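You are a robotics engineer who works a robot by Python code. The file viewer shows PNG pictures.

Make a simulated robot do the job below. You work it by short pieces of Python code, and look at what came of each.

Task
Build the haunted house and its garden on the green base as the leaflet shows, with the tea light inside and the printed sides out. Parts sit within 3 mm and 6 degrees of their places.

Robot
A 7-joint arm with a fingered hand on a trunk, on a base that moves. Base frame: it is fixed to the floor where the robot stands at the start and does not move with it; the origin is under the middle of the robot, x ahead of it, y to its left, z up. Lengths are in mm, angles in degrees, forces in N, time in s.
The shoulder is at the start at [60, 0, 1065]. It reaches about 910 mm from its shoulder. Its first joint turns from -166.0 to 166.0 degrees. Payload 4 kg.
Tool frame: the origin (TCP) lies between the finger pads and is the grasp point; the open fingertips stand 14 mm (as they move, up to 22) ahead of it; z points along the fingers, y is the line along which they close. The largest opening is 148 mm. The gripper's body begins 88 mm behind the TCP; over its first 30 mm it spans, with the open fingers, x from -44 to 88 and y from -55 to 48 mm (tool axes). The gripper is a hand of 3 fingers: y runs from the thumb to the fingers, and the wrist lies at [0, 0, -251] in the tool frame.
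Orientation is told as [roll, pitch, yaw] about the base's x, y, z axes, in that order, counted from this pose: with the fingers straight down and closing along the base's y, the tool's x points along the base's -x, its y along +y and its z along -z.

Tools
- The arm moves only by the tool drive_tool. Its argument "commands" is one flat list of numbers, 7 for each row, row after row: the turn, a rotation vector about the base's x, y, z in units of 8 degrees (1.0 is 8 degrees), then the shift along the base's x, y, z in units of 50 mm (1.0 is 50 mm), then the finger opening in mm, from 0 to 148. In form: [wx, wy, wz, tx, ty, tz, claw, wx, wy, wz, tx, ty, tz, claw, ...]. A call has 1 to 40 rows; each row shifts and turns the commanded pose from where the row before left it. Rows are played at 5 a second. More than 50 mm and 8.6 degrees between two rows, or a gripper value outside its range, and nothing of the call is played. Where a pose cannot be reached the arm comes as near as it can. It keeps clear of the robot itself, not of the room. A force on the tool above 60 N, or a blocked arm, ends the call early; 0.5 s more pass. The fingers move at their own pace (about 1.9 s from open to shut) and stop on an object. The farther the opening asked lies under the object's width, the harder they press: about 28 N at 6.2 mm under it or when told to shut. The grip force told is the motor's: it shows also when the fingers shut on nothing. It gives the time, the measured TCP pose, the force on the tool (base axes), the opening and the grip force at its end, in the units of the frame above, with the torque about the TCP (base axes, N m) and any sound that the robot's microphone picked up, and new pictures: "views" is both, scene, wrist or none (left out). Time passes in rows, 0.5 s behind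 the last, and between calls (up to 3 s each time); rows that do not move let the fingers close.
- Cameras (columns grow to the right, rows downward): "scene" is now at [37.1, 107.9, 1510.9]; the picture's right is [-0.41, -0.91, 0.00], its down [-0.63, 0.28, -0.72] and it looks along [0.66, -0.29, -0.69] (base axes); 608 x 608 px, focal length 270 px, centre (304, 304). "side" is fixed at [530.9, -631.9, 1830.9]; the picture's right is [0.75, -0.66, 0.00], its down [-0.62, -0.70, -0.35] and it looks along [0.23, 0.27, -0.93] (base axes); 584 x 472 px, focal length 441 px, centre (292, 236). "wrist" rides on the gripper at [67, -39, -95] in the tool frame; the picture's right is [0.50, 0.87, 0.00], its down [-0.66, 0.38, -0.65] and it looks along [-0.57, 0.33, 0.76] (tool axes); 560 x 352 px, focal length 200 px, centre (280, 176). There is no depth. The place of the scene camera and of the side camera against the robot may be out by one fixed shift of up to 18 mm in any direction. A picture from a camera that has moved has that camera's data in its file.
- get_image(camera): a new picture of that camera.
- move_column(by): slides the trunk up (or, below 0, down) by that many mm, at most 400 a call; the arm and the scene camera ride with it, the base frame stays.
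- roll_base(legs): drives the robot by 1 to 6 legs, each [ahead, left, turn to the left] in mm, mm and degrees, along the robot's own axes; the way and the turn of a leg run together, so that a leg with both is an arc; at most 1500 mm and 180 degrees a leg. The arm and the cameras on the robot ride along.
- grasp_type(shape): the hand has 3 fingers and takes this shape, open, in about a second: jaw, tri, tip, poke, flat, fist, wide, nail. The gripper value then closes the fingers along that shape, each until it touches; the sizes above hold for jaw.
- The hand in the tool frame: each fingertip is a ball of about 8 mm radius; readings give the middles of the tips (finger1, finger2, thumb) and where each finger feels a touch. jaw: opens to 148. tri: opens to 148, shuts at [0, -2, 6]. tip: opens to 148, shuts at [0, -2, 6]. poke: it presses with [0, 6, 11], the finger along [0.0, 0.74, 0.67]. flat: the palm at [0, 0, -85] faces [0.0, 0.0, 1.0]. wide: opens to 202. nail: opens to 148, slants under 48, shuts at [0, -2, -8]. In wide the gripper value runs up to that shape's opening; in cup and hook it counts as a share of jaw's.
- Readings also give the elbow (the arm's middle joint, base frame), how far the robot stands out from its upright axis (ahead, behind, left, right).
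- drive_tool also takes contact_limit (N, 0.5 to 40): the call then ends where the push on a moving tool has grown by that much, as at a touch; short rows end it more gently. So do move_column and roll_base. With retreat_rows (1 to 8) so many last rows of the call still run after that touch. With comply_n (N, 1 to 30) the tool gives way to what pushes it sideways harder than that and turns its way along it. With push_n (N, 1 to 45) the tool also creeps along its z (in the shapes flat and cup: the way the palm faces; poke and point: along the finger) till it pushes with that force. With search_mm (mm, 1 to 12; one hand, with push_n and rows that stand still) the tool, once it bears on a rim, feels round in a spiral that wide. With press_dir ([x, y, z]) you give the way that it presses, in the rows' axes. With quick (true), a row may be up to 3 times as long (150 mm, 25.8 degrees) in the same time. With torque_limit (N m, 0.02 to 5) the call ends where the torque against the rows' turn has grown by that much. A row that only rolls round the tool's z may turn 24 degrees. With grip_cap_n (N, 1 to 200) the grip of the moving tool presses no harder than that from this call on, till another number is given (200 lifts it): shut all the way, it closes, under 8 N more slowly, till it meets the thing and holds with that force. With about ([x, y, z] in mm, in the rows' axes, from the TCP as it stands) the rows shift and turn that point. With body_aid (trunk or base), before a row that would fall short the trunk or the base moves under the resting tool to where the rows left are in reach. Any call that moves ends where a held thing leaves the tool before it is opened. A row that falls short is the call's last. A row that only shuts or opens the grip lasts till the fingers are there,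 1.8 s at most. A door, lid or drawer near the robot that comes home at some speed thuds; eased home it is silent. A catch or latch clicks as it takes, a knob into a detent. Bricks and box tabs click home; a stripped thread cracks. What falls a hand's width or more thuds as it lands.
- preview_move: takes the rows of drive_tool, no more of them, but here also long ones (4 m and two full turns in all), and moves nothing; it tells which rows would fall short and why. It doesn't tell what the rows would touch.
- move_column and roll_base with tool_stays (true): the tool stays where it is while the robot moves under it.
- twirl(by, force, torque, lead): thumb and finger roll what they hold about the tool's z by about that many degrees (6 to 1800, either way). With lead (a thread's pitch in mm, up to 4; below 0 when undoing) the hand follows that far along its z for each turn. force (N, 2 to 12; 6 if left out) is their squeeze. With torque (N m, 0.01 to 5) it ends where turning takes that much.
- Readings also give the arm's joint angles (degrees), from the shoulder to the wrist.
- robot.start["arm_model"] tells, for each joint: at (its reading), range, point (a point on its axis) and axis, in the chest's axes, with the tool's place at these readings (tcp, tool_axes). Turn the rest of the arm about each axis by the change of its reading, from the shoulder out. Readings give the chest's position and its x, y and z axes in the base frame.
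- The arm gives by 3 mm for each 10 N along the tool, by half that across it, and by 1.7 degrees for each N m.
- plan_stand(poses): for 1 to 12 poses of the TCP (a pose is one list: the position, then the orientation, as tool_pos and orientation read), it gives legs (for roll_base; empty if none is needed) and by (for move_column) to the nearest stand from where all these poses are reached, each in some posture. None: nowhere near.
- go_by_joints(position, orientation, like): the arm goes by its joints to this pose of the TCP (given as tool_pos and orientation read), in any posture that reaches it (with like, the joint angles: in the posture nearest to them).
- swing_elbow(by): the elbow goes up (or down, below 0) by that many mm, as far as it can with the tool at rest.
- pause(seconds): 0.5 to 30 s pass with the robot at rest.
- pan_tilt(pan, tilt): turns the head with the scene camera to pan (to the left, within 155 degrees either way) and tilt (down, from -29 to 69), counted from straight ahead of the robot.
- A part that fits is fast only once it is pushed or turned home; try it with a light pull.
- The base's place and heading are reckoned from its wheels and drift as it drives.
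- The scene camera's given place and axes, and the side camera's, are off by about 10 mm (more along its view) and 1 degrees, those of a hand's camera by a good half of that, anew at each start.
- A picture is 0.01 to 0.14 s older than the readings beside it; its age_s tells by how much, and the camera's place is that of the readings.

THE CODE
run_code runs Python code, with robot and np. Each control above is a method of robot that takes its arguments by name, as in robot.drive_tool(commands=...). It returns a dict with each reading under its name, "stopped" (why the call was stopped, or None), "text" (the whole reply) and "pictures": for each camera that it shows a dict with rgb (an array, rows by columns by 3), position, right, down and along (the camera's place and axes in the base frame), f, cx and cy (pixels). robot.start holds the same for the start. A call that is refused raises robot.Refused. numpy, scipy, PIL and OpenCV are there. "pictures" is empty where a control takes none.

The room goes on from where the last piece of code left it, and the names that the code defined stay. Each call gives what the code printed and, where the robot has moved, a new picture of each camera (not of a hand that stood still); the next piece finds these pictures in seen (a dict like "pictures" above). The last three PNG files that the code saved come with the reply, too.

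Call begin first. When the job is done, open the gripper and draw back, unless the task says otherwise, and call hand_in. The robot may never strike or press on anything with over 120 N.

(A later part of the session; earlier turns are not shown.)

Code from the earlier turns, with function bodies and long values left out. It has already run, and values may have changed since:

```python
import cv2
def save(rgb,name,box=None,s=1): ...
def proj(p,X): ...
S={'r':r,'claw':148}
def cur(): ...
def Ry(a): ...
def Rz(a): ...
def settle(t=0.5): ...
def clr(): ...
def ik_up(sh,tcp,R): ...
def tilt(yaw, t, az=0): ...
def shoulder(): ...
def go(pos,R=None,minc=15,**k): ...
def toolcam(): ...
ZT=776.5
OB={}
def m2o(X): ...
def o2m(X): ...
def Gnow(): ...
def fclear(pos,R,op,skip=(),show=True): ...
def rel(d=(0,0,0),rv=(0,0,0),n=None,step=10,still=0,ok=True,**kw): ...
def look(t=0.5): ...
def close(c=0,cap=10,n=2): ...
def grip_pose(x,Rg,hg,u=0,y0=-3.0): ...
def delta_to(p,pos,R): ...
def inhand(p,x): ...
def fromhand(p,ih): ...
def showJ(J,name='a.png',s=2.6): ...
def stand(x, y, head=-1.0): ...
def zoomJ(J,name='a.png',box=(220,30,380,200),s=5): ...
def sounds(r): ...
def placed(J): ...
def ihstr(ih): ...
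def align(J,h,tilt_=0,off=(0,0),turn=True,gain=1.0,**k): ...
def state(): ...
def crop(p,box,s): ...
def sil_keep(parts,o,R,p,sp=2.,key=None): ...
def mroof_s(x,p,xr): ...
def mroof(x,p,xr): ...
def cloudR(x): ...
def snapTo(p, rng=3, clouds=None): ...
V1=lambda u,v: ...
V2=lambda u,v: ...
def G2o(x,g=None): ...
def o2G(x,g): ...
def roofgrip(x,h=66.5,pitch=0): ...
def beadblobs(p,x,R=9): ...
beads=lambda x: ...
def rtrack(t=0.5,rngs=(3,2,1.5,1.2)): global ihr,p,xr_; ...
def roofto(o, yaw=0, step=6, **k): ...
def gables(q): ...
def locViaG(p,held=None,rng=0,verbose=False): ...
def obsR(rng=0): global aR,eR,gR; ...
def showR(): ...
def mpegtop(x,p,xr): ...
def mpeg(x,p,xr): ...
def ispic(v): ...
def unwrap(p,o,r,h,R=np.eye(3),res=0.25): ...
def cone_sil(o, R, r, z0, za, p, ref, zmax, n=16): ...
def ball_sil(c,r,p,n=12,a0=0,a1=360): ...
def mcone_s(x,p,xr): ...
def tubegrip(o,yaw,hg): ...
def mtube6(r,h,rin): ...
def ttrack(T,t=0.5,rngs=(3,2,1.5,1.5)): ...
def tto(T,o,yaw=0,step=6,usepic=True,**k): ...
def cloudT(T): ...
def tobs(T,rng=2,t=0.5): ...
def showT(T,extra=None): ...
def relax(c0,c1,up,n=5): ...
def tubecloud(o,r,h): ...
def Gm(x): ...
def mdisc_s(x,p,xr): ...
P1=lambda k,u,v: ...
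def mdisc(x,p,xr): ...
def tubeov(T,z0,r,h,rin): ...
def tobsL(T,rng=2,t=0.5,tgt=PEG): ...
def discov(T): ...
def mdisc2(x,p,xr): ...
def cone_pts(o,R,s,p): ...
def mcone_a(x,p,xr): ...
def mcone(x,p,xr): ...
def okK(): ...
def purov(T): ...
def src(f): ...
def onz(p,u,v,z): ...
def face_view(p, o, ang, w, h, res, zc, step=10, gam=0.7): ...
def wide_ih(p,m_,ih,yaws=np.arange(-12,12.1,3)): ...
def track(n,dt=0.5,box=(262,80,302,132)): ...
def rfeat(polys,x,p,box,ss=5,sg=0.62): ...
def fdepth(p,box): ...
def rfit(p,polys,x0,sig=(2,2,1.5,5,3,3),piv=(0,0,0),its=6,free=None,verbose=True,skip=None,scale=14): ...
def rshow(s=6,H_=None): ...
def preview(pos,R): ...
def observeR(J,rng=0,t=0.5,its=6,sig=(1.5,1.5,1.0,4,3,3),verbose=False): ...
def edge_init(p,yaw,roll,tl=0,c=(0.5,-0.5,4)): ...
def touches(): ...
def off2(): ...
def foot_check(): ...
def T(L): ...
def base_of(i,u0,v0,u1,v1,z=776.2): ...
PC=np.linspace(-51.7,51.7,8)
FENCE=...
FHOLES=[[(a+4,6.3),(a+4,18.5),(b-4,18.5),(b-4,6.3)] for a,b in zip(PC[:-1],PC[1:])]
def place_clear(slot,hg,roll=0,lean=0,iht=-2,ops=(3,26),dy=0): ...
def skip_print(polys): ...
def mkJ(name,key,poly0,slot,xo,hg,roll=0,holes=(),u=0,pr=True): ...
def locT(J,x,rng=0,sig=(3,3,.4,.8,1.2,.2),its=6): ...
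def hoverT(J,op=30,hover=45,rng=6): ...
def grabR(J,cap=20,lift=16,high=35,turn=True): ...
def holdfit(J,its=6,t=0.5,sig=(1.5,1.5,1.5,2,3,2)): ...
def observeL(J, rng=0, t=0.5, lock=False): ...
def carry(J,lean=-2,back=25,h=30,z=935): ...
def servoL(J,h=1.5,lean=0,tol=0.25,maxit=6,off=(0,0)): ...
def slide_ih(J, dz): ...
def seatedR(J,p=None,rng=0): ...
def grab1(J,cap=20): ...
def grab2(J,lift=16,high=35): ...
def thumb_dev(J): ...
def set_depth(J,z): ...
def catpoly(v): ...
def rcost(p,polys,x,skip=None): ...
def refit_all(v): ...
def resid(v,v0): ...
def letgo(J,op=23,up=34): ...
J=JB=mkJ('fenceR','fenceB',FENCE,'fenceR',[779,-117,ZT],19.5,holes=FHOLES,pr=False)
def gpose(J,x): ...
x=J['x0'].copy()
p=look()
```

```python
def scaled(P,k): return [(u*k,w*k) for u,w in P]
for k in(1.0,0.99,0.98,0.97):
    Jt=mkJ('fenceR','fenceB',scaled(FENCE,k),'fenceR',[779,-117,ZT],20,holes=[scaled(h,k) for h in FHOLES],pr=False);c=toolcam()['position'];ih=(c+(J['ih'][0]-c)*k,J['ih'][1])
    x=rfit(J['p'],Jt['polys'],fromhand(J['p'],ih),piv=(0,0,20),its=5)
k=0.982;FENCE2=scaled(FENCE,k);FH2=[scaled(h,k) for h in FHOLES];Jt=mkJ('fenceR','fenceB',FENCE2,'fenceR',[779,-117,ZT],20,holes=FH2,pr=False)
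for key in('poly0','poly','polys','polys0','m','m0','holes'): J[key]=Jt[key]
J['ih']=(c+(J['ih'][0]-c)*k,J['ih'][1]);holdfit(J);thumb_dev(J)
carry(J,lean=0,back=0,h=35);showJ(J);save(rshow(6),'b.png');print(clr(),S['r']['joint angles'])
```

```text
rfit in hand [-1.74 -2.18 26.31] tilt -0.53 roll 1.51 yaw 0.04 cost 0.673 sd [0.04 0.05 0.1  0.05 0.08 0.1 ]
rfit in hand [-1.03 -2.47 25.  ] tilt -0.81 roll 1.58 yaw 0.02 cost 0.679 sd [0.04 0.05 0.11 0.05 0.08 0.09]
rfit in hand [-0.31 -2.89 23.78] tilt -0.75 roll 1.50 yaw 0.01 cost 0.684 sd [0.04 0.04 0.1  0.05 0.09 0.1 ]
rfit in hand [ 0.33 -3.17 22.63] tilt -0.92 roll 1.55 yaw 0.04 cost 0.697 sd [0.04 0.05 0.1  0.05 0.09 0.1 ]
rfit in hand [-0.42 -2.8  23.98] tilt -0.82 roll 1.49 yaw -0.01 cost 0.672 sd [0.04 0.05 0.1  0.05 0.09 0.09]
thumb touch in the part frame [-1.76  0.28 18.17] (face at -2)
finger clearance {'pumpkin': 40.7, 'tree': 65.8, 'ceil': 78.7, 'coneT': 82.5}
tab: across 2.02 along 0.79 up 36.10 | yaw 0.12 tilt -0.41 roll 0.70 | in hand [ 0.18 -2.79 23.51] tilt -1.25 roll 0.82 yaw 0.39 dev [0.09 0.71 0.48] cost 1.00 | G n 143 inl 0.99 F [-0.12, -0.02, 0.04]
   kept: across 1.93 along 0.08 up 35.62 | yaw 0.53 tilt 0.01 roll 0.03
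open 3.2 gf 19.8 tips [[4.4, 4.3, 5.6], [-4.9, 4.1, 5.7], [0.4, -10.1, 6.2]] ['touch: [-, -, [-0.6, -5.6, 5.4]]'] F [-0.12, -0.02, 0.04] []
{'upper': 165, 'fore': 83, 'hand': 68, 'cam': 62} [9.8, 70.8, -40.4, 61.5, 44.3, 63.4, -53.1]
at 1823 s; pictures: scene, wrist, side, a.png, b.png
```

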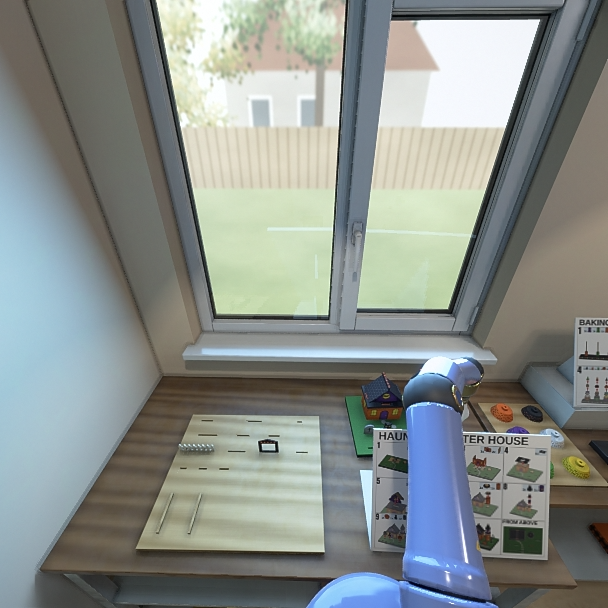

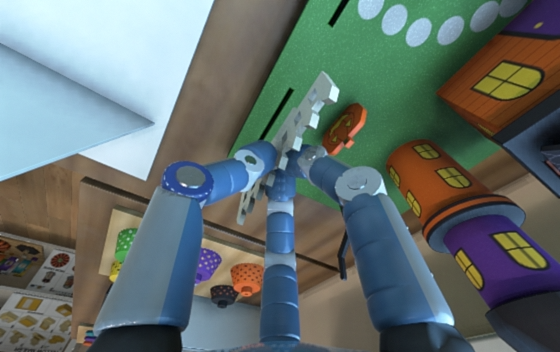

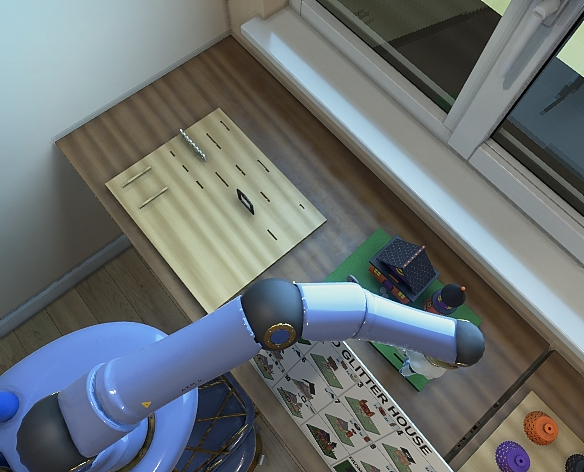

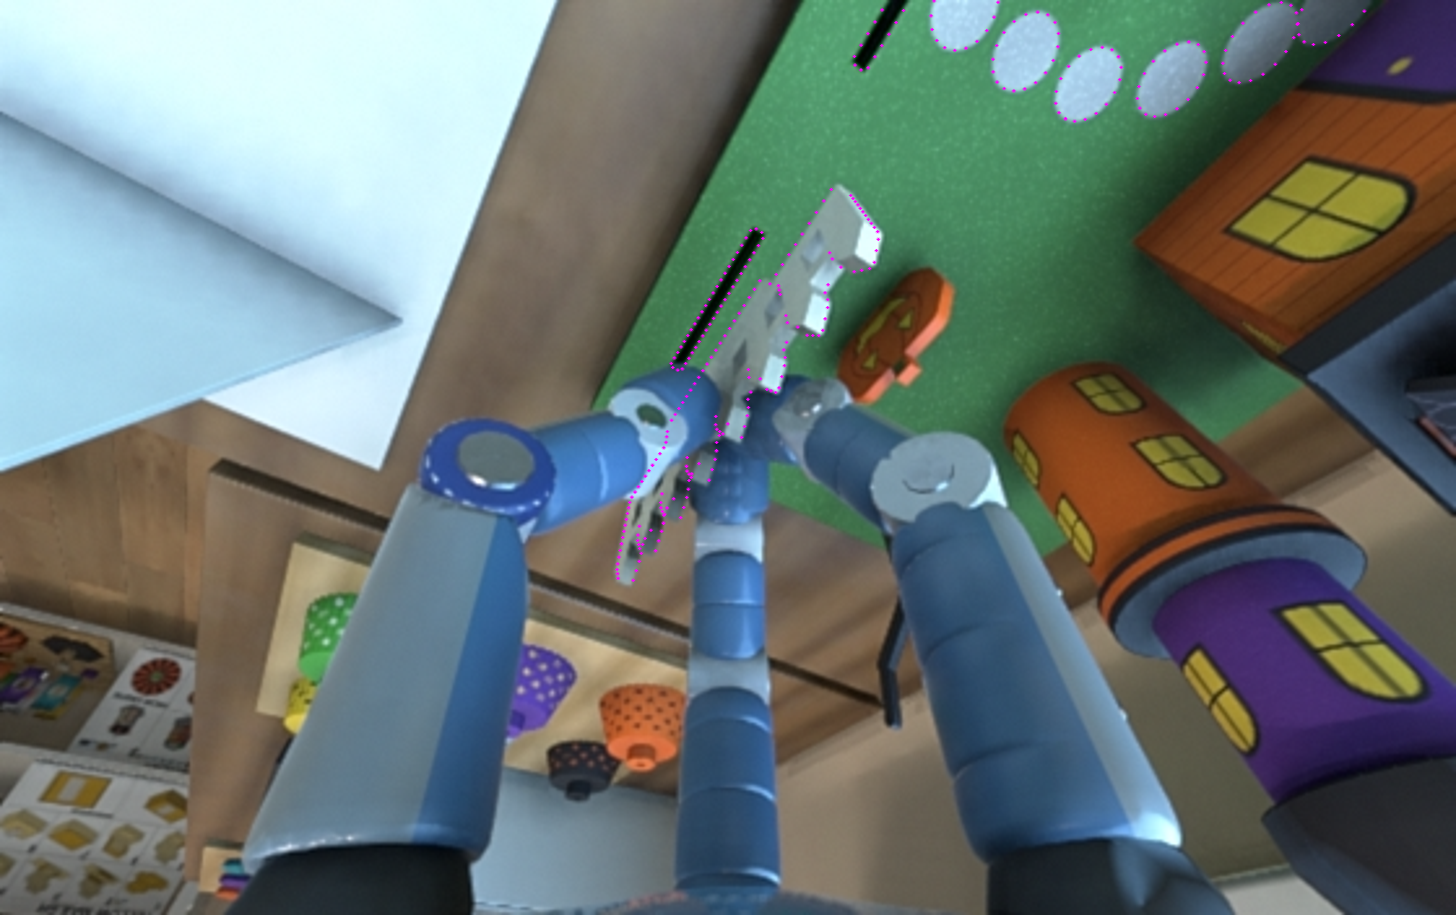

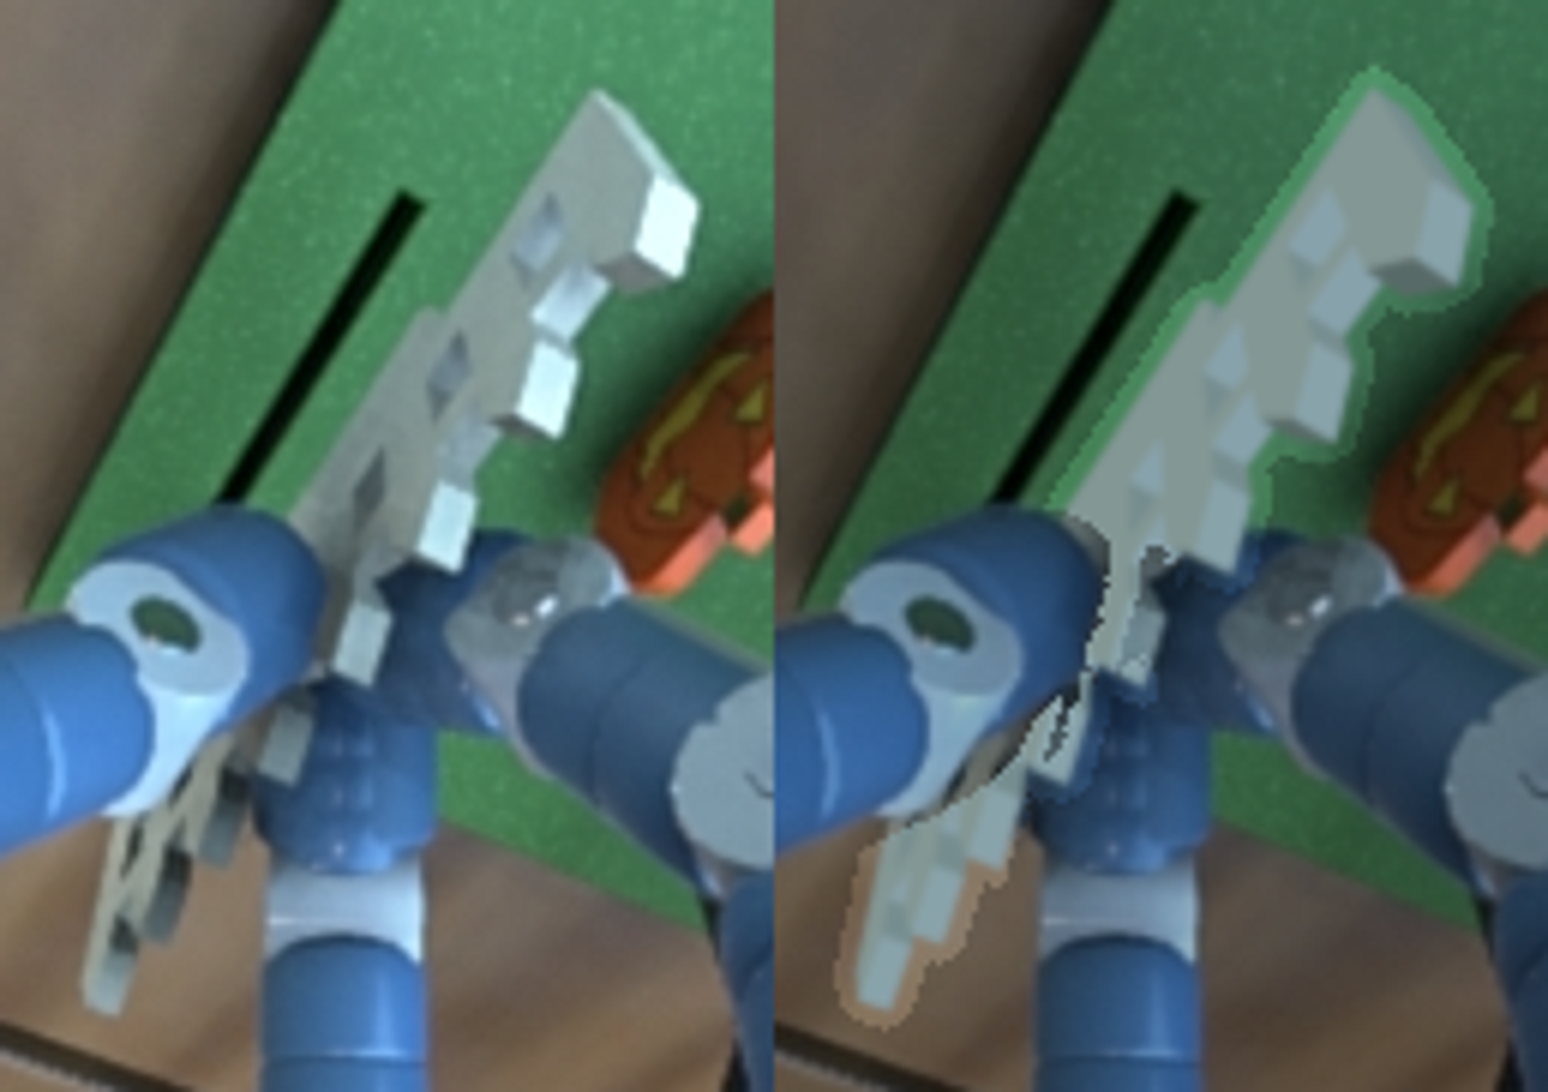

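```python
p=J['p'];x1=fromhand(p,J['ih']);x2=rfit(p,J['polys'],x1,sig=(1,1,0.3,1.5,2,1),piv=(0,0,20),verbose=False);J['ih']=inhand(p,(x1+x2)/2);print(ihstr(J['ih']))
observeL(J)
align(J,12,tilt_=0,contact_limit=2,ok=False);observeL(J)
if abs(J['a'][0])>0.2: align(J,4,turn=True);observeL(J)
print(servoL(J,2.0,0,tol=0.25,maxit=4));fclear(*cur(),4)
zoomJ(J,'a.png',box=(255,60,345,170),s=8)
```

```text
in hand [-0.12 -2.8  23.75] tilt -1.04 roll 1.15 yaw 0.19
tab: across 2.06 along 0.85 up 36.14 | yaw 0.11 tilt -0.53 roll 0.74 | in hand [ 0.25 -2.76 23.47] tilt -1.37 roll 0.77 yaw 0.39 dev [0.1  0.43 0.28] cost 0.95 | G n 140 inl 0.99 F [-0.5, -0.13, 0.62]
   kept: across 1.96 along 0.43 up 35.85 | yaw 0.32 tilt -0.19 roll 0.36
tab: across -0.05 along -0.11 up 12.32 | yaw -0.37 tilt -0.82 roll 0.74 | in hand [ 0.19 -2.64 23.39] tilt -1.72 roll 0.81 yaw 0.43 dev [0.28 0.36 0.36] cost 1.08 | G n 88 inl 0.58 F [0.0, -0.38, -0.31]
   kept: across -0.32 along -0.47 up 11.96 | yaw -0.11 tilt -0.14 roll 0.40
tab: across 0.53 along 1.10 up 1.61 | yaw -0.66 tilt -0.99 roll 0.37 | in hand [-0.05 -2.47 23.51] tilt -1.88 roll 1.11 yaw 0.59 dev [0.48 0.07 0.24] cost 1.02 | G n 84 inl 0.96 F [0.08, -0.08, -0.06]
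   kept: across 0.06 along 1.03 up 1.37 | yaw -0.25 tilt -0.15 roll 0.33
tab: across 0.53 along 1.12 up 1.71 | yaw -0.57 tilt -0.94 roll 0.54 | in hand [ 0.01 -2.52 23.52] tilt -1.83 roll 0.97 yaw 0.58 dev [0.42 0.16 0.23] cost 0.98 | G n 93 inl 0.98 F [0.11, -0.07, -0.14]
   kept: across 0.12 along 0.97 up 1.48 | yaw -0.16 tilt -0.15 roll 0.35
tab: across 0.59 along 0.12 up 2.35 | yaw -0.56 tilt -1.06 roll 0.49 | in hand [ 0.01 -2.52 23.49] tilt -1.89 roll 1.01 yaw 0.55 dev [0.43 0.15 0.26] cost 1.05 | G n 85 inl 1.00 F [-0.03, 0.02, -0.01]
   kept: across 0.15 along -0.03 up 2.09 | yaw -0.19 tilt -0.21 roll 0.34
True
finger clearance {'pumpkin': 25.5, 'tree': 63.6, 'ceil': 70.9, 'purpleT': 77.0}
at 1829 s; pictures: scene, wrist, side, a.png
```

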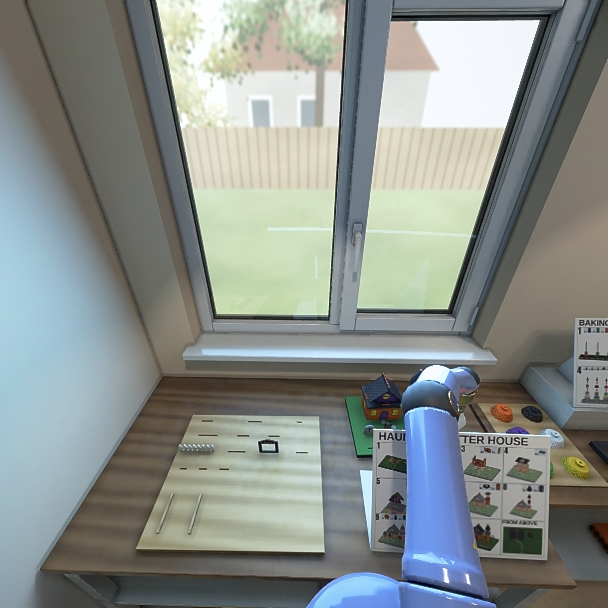

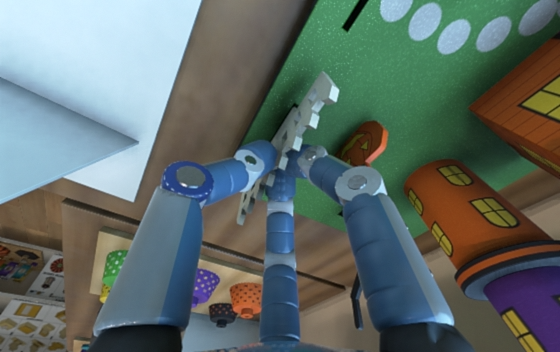

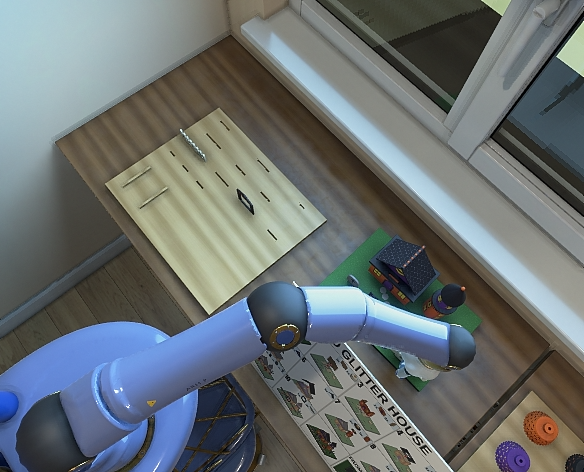

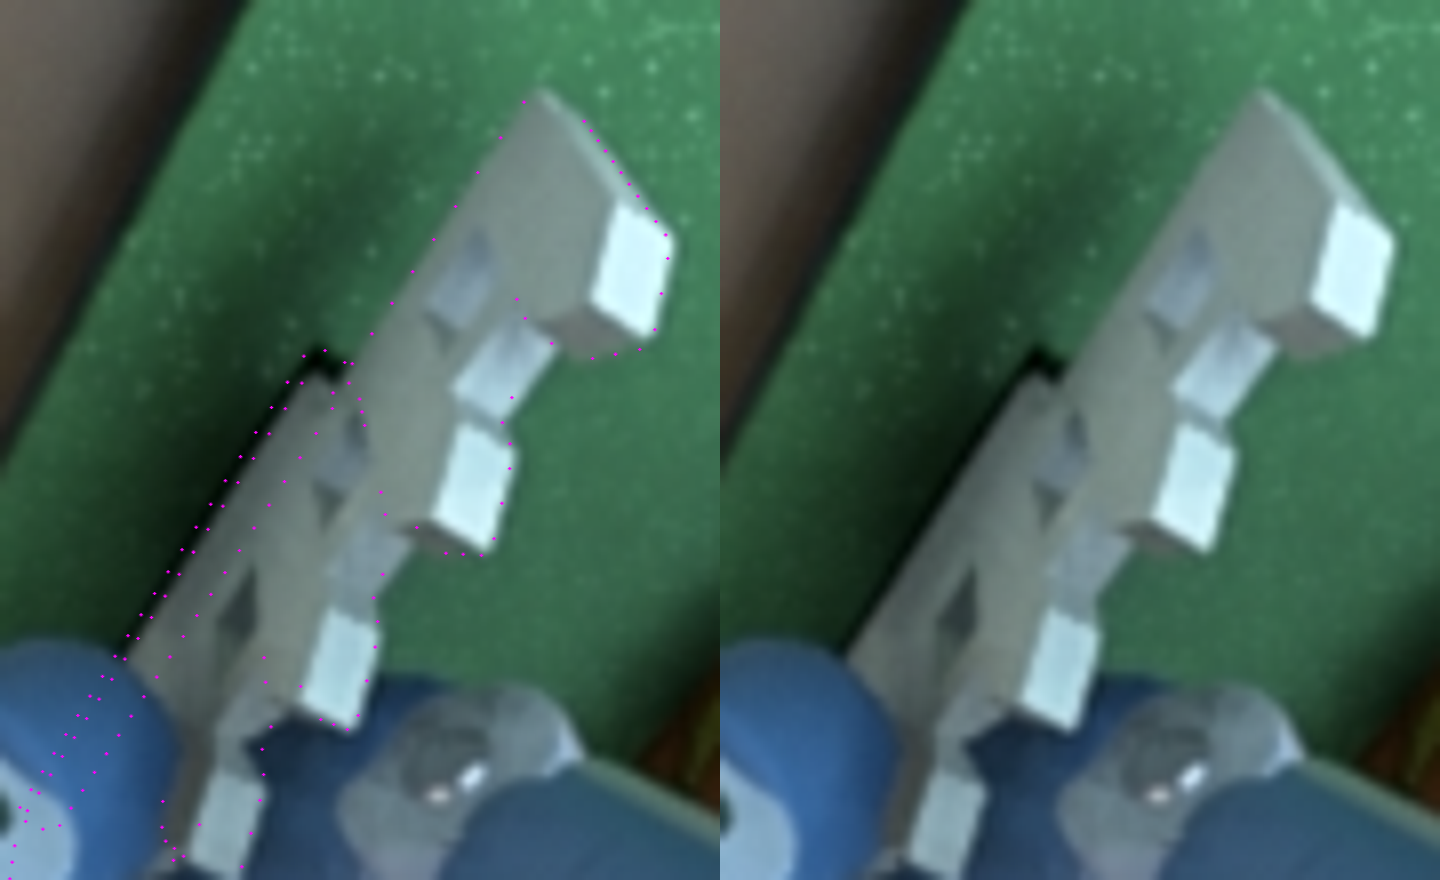

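```python
r=rel([-0.3,0,-1],step=0.5);r=rel([0,0,-6],step=0.5,contact_limit=1.8);print(sounds(r));observeL(J)
if J['e'][2]<-3.5:
    r=rel([0,0,-8.5],step=0.5,contact_limit=2.5);print(sounds(r));observeL(J);state();c=fclear(*cur(),23)
zoomJ(J,'a.png',box=(255,60,345,170),s=8)
```

```text
[]
tab: across 1.07 along 0.01 up -3.86 | yaw -0.62 tilt -1.67 roll 0.42 | in hand [-0.18 -2.05 23.68] tilt -2.57 roll 1.11 yaw 0.61 dev [ 1.01 -0.05  0.05] cost 1.09 | G n 84 inl 1.00 F [0.32, 0.14, -0.06]
   kept: across 0.05 along 0.07 up -3.92 | yaw -0.19 tilt -0.13 roll 0.36
STOP stopped in row 16: the force on the tool changed by as much as was asked; the commanded pose now lies on the row's line, as far along as the tool got
[]
tab: across 2.47 along -0.12 up -11.32 | yaw -0.23 tilt -4.27 roll 0.09 | in hand [-0.51 -0.84 23.57] tilt -5.11 roll 1.51 yaw 0.24 dev [ 2.67 -0.45  0.16] cost 1.16 | G n 83 inl 1.00 F [0.15, 0.06, 1.54]
   kept: across -0.20 along 0.34 up -11.48 | yaw -0.18 tilt -0.20 roll 0.44
open 3.2 gf 20.2 tips [[4.4, 4.3, 5.6], [-4.9, 4.1, 5.7], [0.4, -10.1, 6.2]] ['touch: [-, -, [0.0, -6.4, 5.4]]'] F [0.15, 0.06, 1.54] []
finger clearance {'pumpkin': 18.1, 'tree': 59.8, 'ceil': 66.1, 'front': 75.8}
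at 1837 s; pictures: scene, wrist, side, a.png
```

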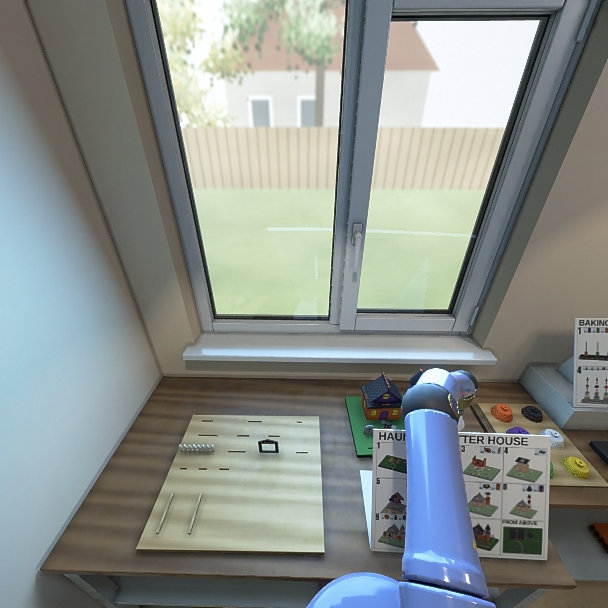

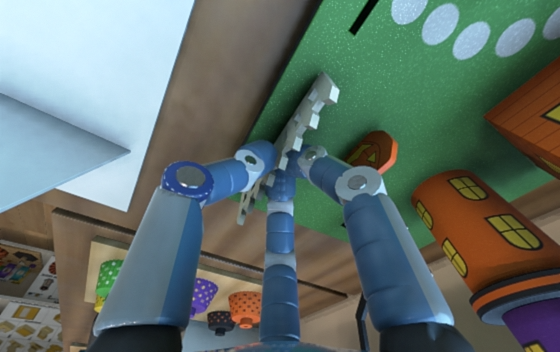

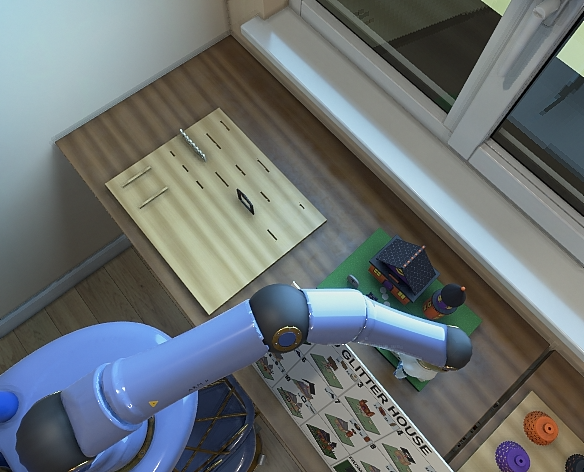

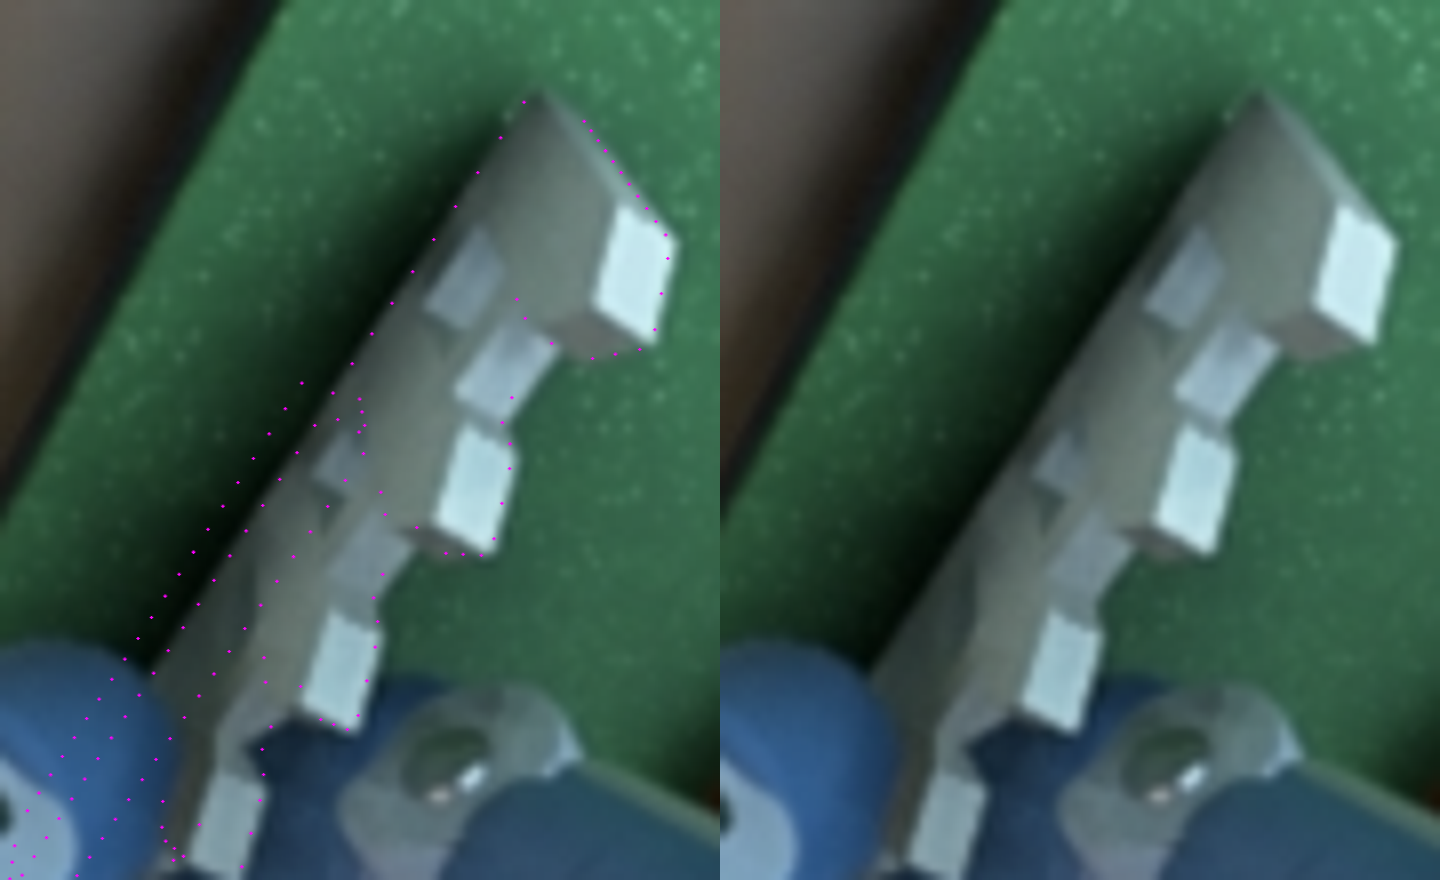

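```python
if letgo(J,up=36):
    pR1=seatedR(J);placed(J);save(rshow(6),'b.png')
    go(cur()[0]+[10,0,95],step=15);pR2=look();go([785,-300,945],tilt(-90,0),claw=30)
    stand(214,-370)
    J=JA=mkJ('fenceL','fenceA',FENCE2,'fenceL',o2m([0,0,0])*0+m2o([772.5,24,ZT]),20,holes=FH2,pr=False)
    print(m2o(J['xm']),shoulder())
    go([775,-100,935],tilt(-90,0))
    x=np.r_[m2o(J['xm']),-1.05+S['D'][2],0,0];gp,gR=gpose(J,x);fclear(gp,gR,30,skip=(J['key'],));print('reach',ik_up(shoulder(),gp,gR)[2])
    go(gp+[0,0,85],gR,claw=30);go(gp+[0,0,45],gR,step=15)
    locT(J,x,0,sig=(3,3,.3,.8,.1,.1),its=9);save(rshow(6),'a.png')
```

```text
open 23.6 gf 0.1 tips [[16.1, 9.7, 5.7], [-16.7, 9.7, 6.4], [0.0, -19.1, 5.9]] [] F [-0.33, 0.08, 0.36] []
18.0
fenceR offset [ 0.13  0.27 -0.3 ] angles [-0.66 -1.26 -0.04] cost 0.83 G n 96
base [215.0, -376.7, -2.0] chest [214.0, -379.3, 1147.8] t 1851.3 None [618.0, 327.0, 330.0, 311.0]
[782.98   2.73 776.5 ] [ 273.96 -381.35 1147.79]
finger clearance {}
reach 646.9516194986295
part [780.73   4.32 776.18  -3.59  -0.16  -0.03] cost 0.64 to grip [ -1.92   1.08 -45.15] [-0.14  0.34 -1.02]
at 1855 s; pictures: scene, wrist, side, b.png, a.png
```

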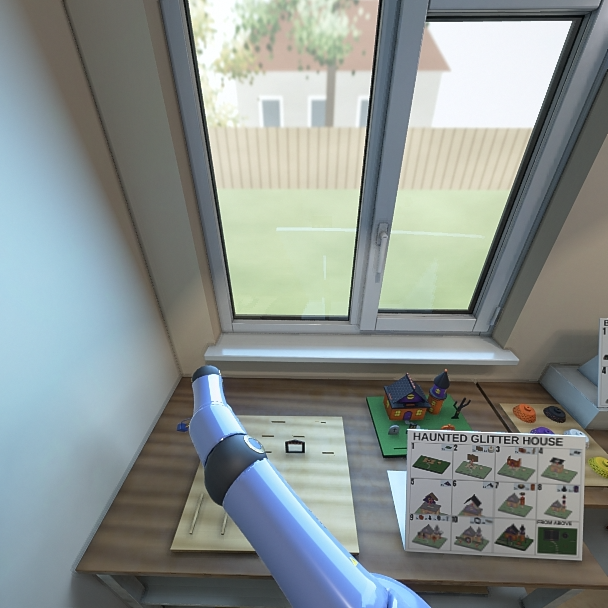

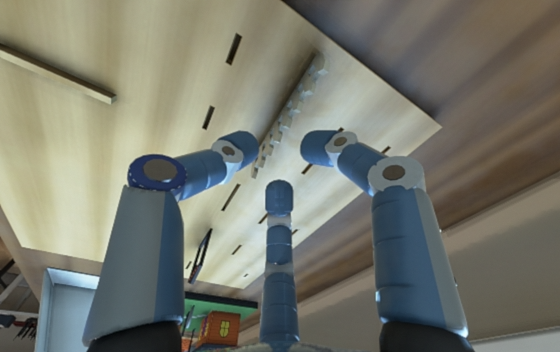

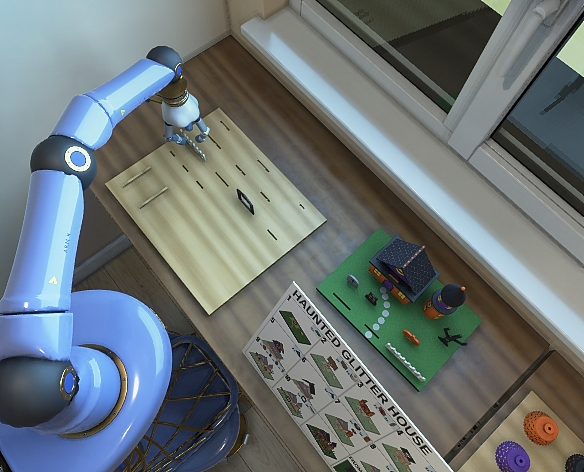

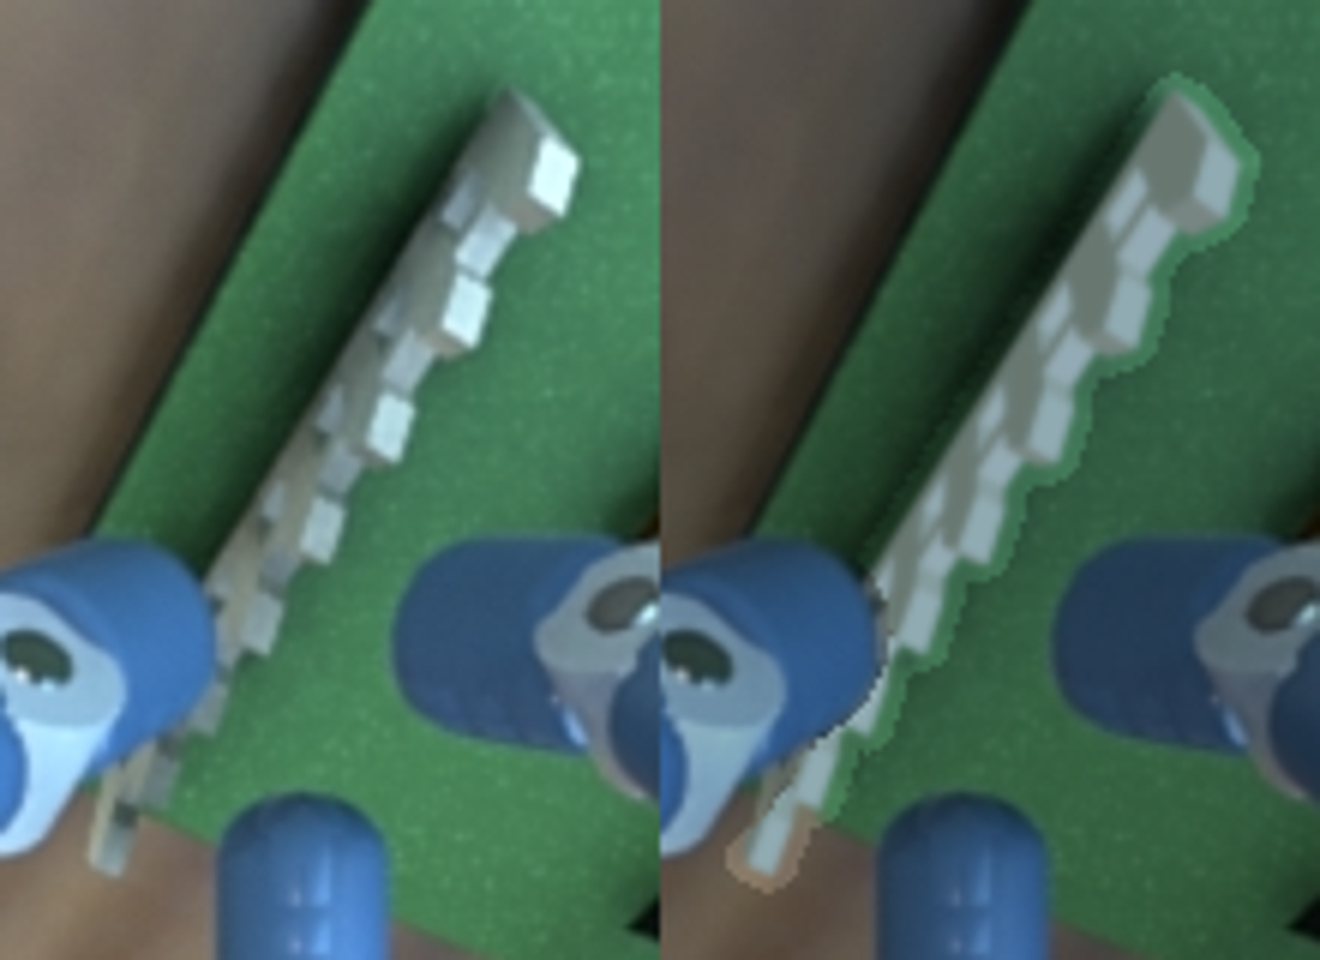

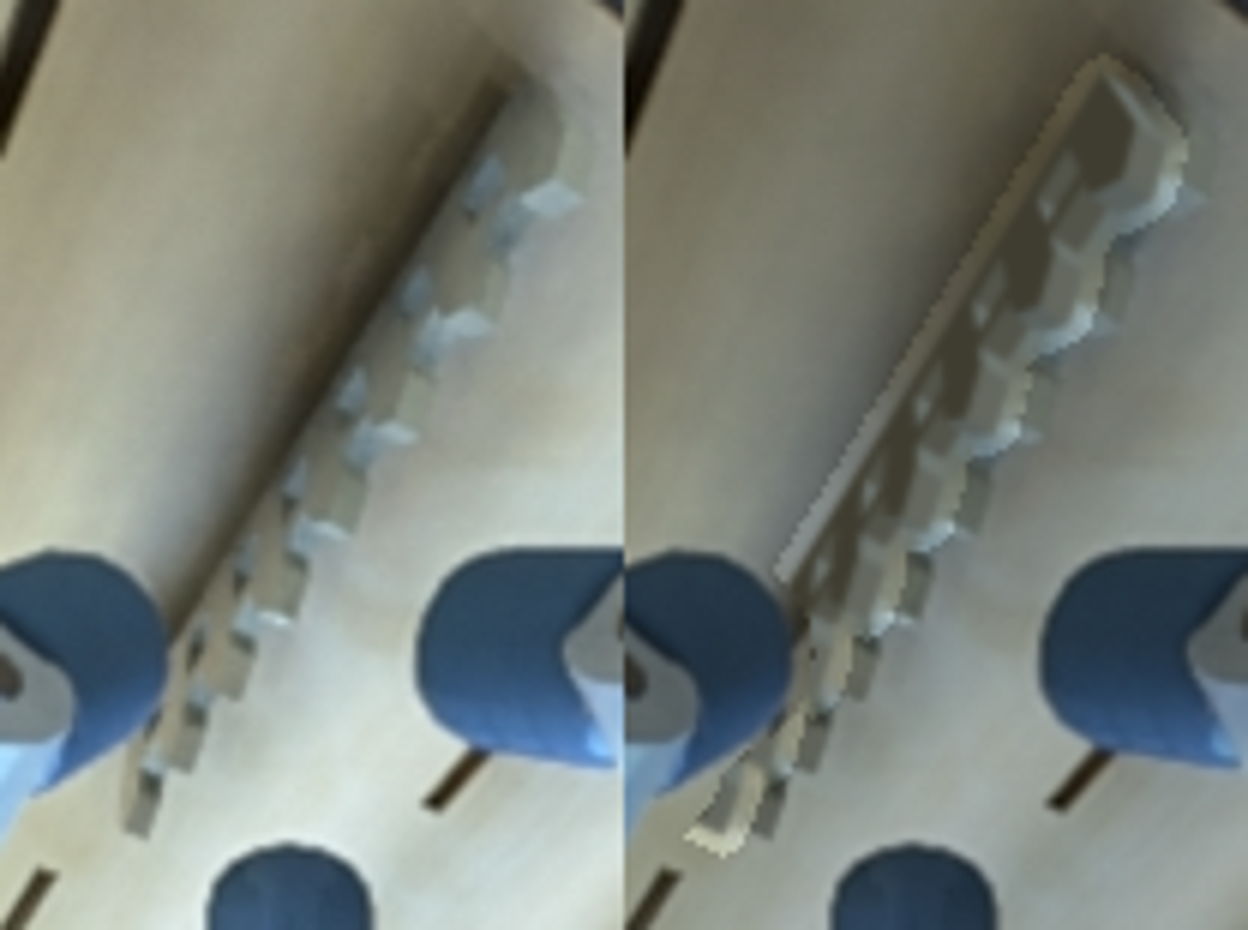

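```python
def skip_foot(p,box,x):
    a=rfeat([[(-60,-25),(60,-25),(60,7),(-60,7)]],x,p,box)[...,0]>0.3
    return a
J['skip0']=skip_foot;p=J['p0'];b0=rfit.info['box'][:2].copy()
from scipy.optimize import least_squares
ap=np.array([[2,PC[7]*0.982,35.06],[2,PC[6]*0.982,35.06],[2,PC[5]*0.982,35.06],[2,PC[0]*0.982,35.06]]);uv=np.array([[585,198],[497,327],[418,435],[148,837]])/6+b0
s=least_squares(lambda v:(proj(p,ap@Rz(v[2]).T+[v[0],v[1],ZT])-uv).ravel(),[785,4,-2.4]);print(s.x,s.fun)
x=np.r_[s.x[0],s.x[1],ZT,s.x[2],0,0]
x=rfit(p,J['polys0'],x,sig=(1,1,.2,.5,.1,.1),its=4,verbose=False,skip=skip_foot);print(x,rfit.info['cost']);J['x0']=x;save(rshow(6),'a.png')
```

```text
[786.15   6.98  -2.65] [-0.26  0.04  0.02 -0.38  0.52  0.18 -0.32  0.36]
[786.22   7.21 776.46  -2.45  -0.03  -0.  ] 0.5555826104428906
at 1855 s; pictures: a.png
```

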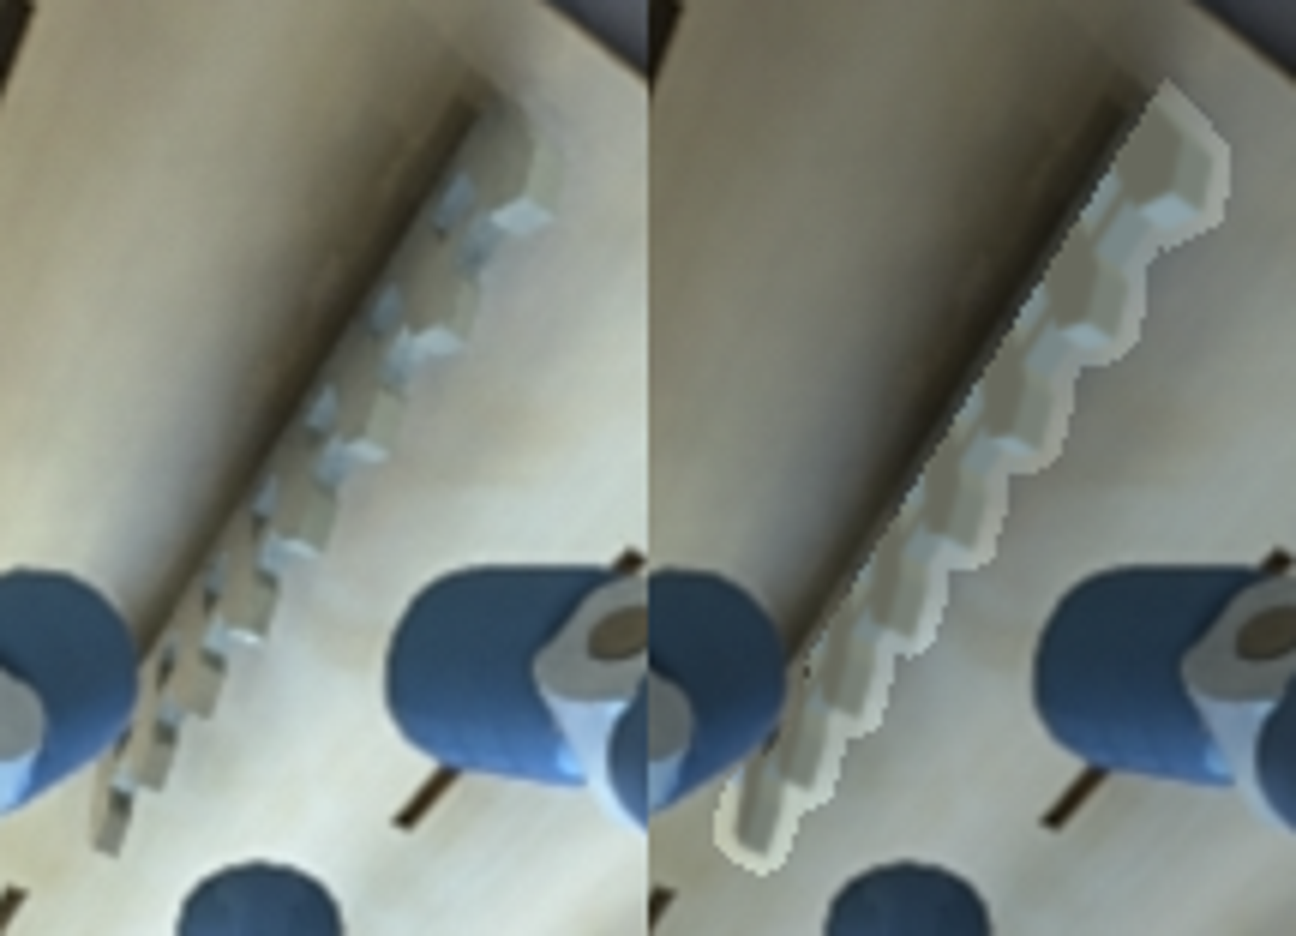

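```python
def grab1(J,cap=20,st=1.0):
    x=J['x0'].copy();x[3]=np.clip(x[3],-3.2,-1.5);x[4]=0;d,rv=delta_to(J['p0'],*gpose(J,x));sg=(2,2,.3,.5,st,.1)
    rel([d[0],d[1],0],rv);rel([0,0,d[2]+18],step=4,contact_limit=3,ok=False)
    x,d,rv=locT(J,x,sig=sg);assert np.hypot(*d[:2])<3;rel(d,step=3,contact_limit=3,ok=False)
    for it in range(3):
        x,d,rv=locT(J,x,sig=sg);assert np.hypot(*d[:2])<3
        if abs(d[0])<0.7 and abs(d[1])<0.9 and abs(d[2])<1.5: break
        rel(d*0.75,step=1)
    J['im']=rshow(5,950);p=J['p0'];J['ih']=J['ih0']=inhand(p,x);print(ihstr(J['ih']))
    close(0,cap);settle(1.0);state()
def grab2(J,lift=16,high=45):
    r=rel([0,0,lift],step=1.5,contact_limit=6,ok=False);J['p2']=look();state()
    rel([0,0,high],step=6);del OB[J['key']];J['ih']=(J['ih'][0]+[0,0.5,-1.8],J['ih'][1])
    holdfit(J,8,sig=(1.5,1,1,1.5,1.5,1.5));holdfit(J,t=1.5);state();save(np.hstack([J['im'],rshow(5,950)]),'a.png');thumb_dev(J)
grab1(J,st=0.05);t=S['r']['fingertips']
if abs(t[0][0]+t[1][0])<4 and S['r']['finger_force']>12 and abs(S['r']['mean force'][0])<2.5: grab2(J)
```

```text
part [785.99   6.91 775.8   -2.05  -0.02   0.07] cost 0.59 to grip [  0.08   0.09 -17.86] [ 0.08 -0.04  0.16]
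part [785.03   7.79 776.65   0.25  -0.03   0.02] cost 0.82 to grip [-1.93  1.01  0.15] [ 0.03 -0.05  2.5 ]
part [784.11   8.37 776.52   1.24  -0.04   0.1 ] cost 0.82 to grip [-1.83  0.49 -0.22] [-0.02 -0.05  3.51]
part [783.53   8.32 776.21   1.23  -0.05   0.04] cost 0.78 to grip [-0.39  1.21 -0.52] [0.02 0.01 3.52]
in hand [ 1.03 -3.22 26.52] tilt -0.03 roll -0.06 yaw -3.52
open 5.2 gf 20.4 tips [[4.9, 6.2, 4.3], [-5.7, 5.4, 4.2], [-0.1, -9.2, 5.5]] F [1.49, -0.04, -0.19] ['touch: [-, -, [0.6, -3.8, 4.3]]']
open 5.2 gf 19.5 tips [[4.9, 6.2, 4.3], [-5.7, 5.4, 4.2], [-0.1, -9.2, 5.5]] ['touch: [-, -, [0.9, -3.8, 4.8]]'] F [1.44, -0.11, -0.12] []
open 5.2 gf 20.0 tips [[4.9, 6.2, 4.3], [-5.7, 5.4, 4.2], [-0.1, -9.2, 5.5]] ['touch: [-, -, [-0.5, -3.6, 6.2]]'] F [-0.07, -0.48, -0.31] []
rfit in hand [-3.27  0.5  27.38] tilt -5.01 roll 4.07 yaw 0.83 cost 0.789 sd [0.06 0.08 0.16 0.07 0.12 0.15]
rfit in hand [-3.92  0.87 28.01] tilt -4.17 roll 3.84 yaw 1.53 cost 0.846 sd [0.06 0.08 0.15 0.07 0.12 0.15]
open 5.2 gf 20.0 tips [[4.9, 6.2, 4.3], [-5.7, 5.4, 4.2], [-0.1, -9.2, 5.5]] ['touch: [-, -, [-0.5, -4.3, 5.4]]'] F [-0.24, 0.1, -0.14] []
thumb touch in the part frame [-3.36  2.16 23.42] (face at -2)
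at 1876 s; pictures: scene, wrist, side
```

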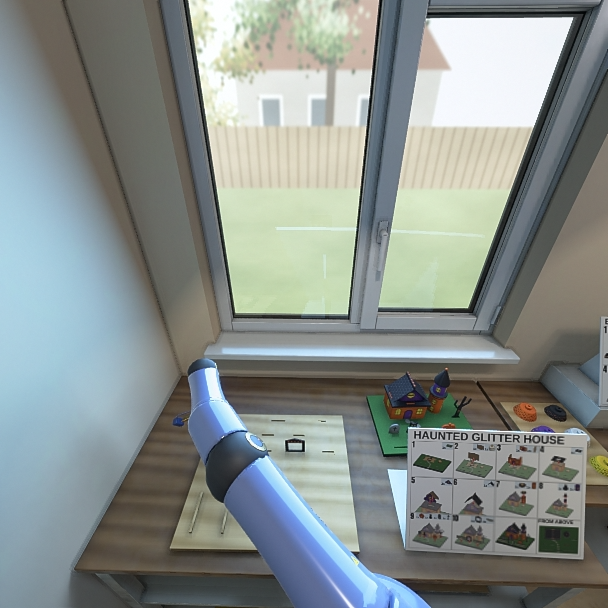

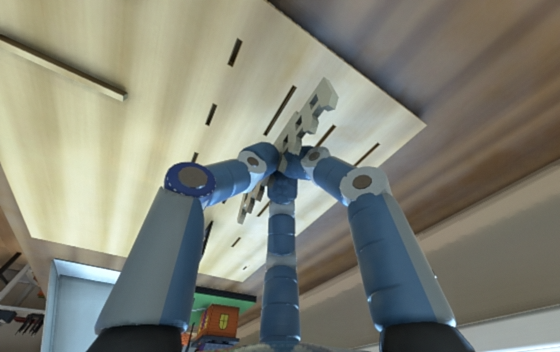

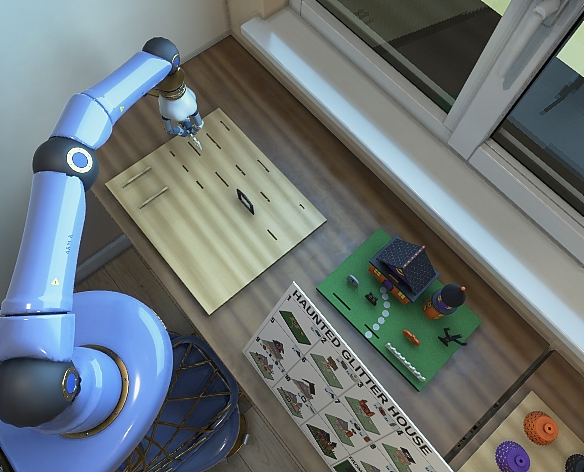

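```python
holdfit(J,8,t=1.0);state();save(rshow(6),'b.png')
```

```text
rfit in hand [-3.16  0.23 26.18] tilt -3.28 roll 0.90 yaw 0.95 cost 0.757 sd [0.05 0.06 0.13 0.06 0.11 0.11]
open 5.2 gf 20.1 tips [[4.9, 6.2, 4.3], [-5.7, 5.4, 4.2], [-0.1, -9.2, 5.5]] ['touch: [-, -, [-0.1, -4.0, 4.3]]'] F [-0.04, -0.23, -0.24] []
at 1877 s; pictures: scene, wrist, side, b.png
```

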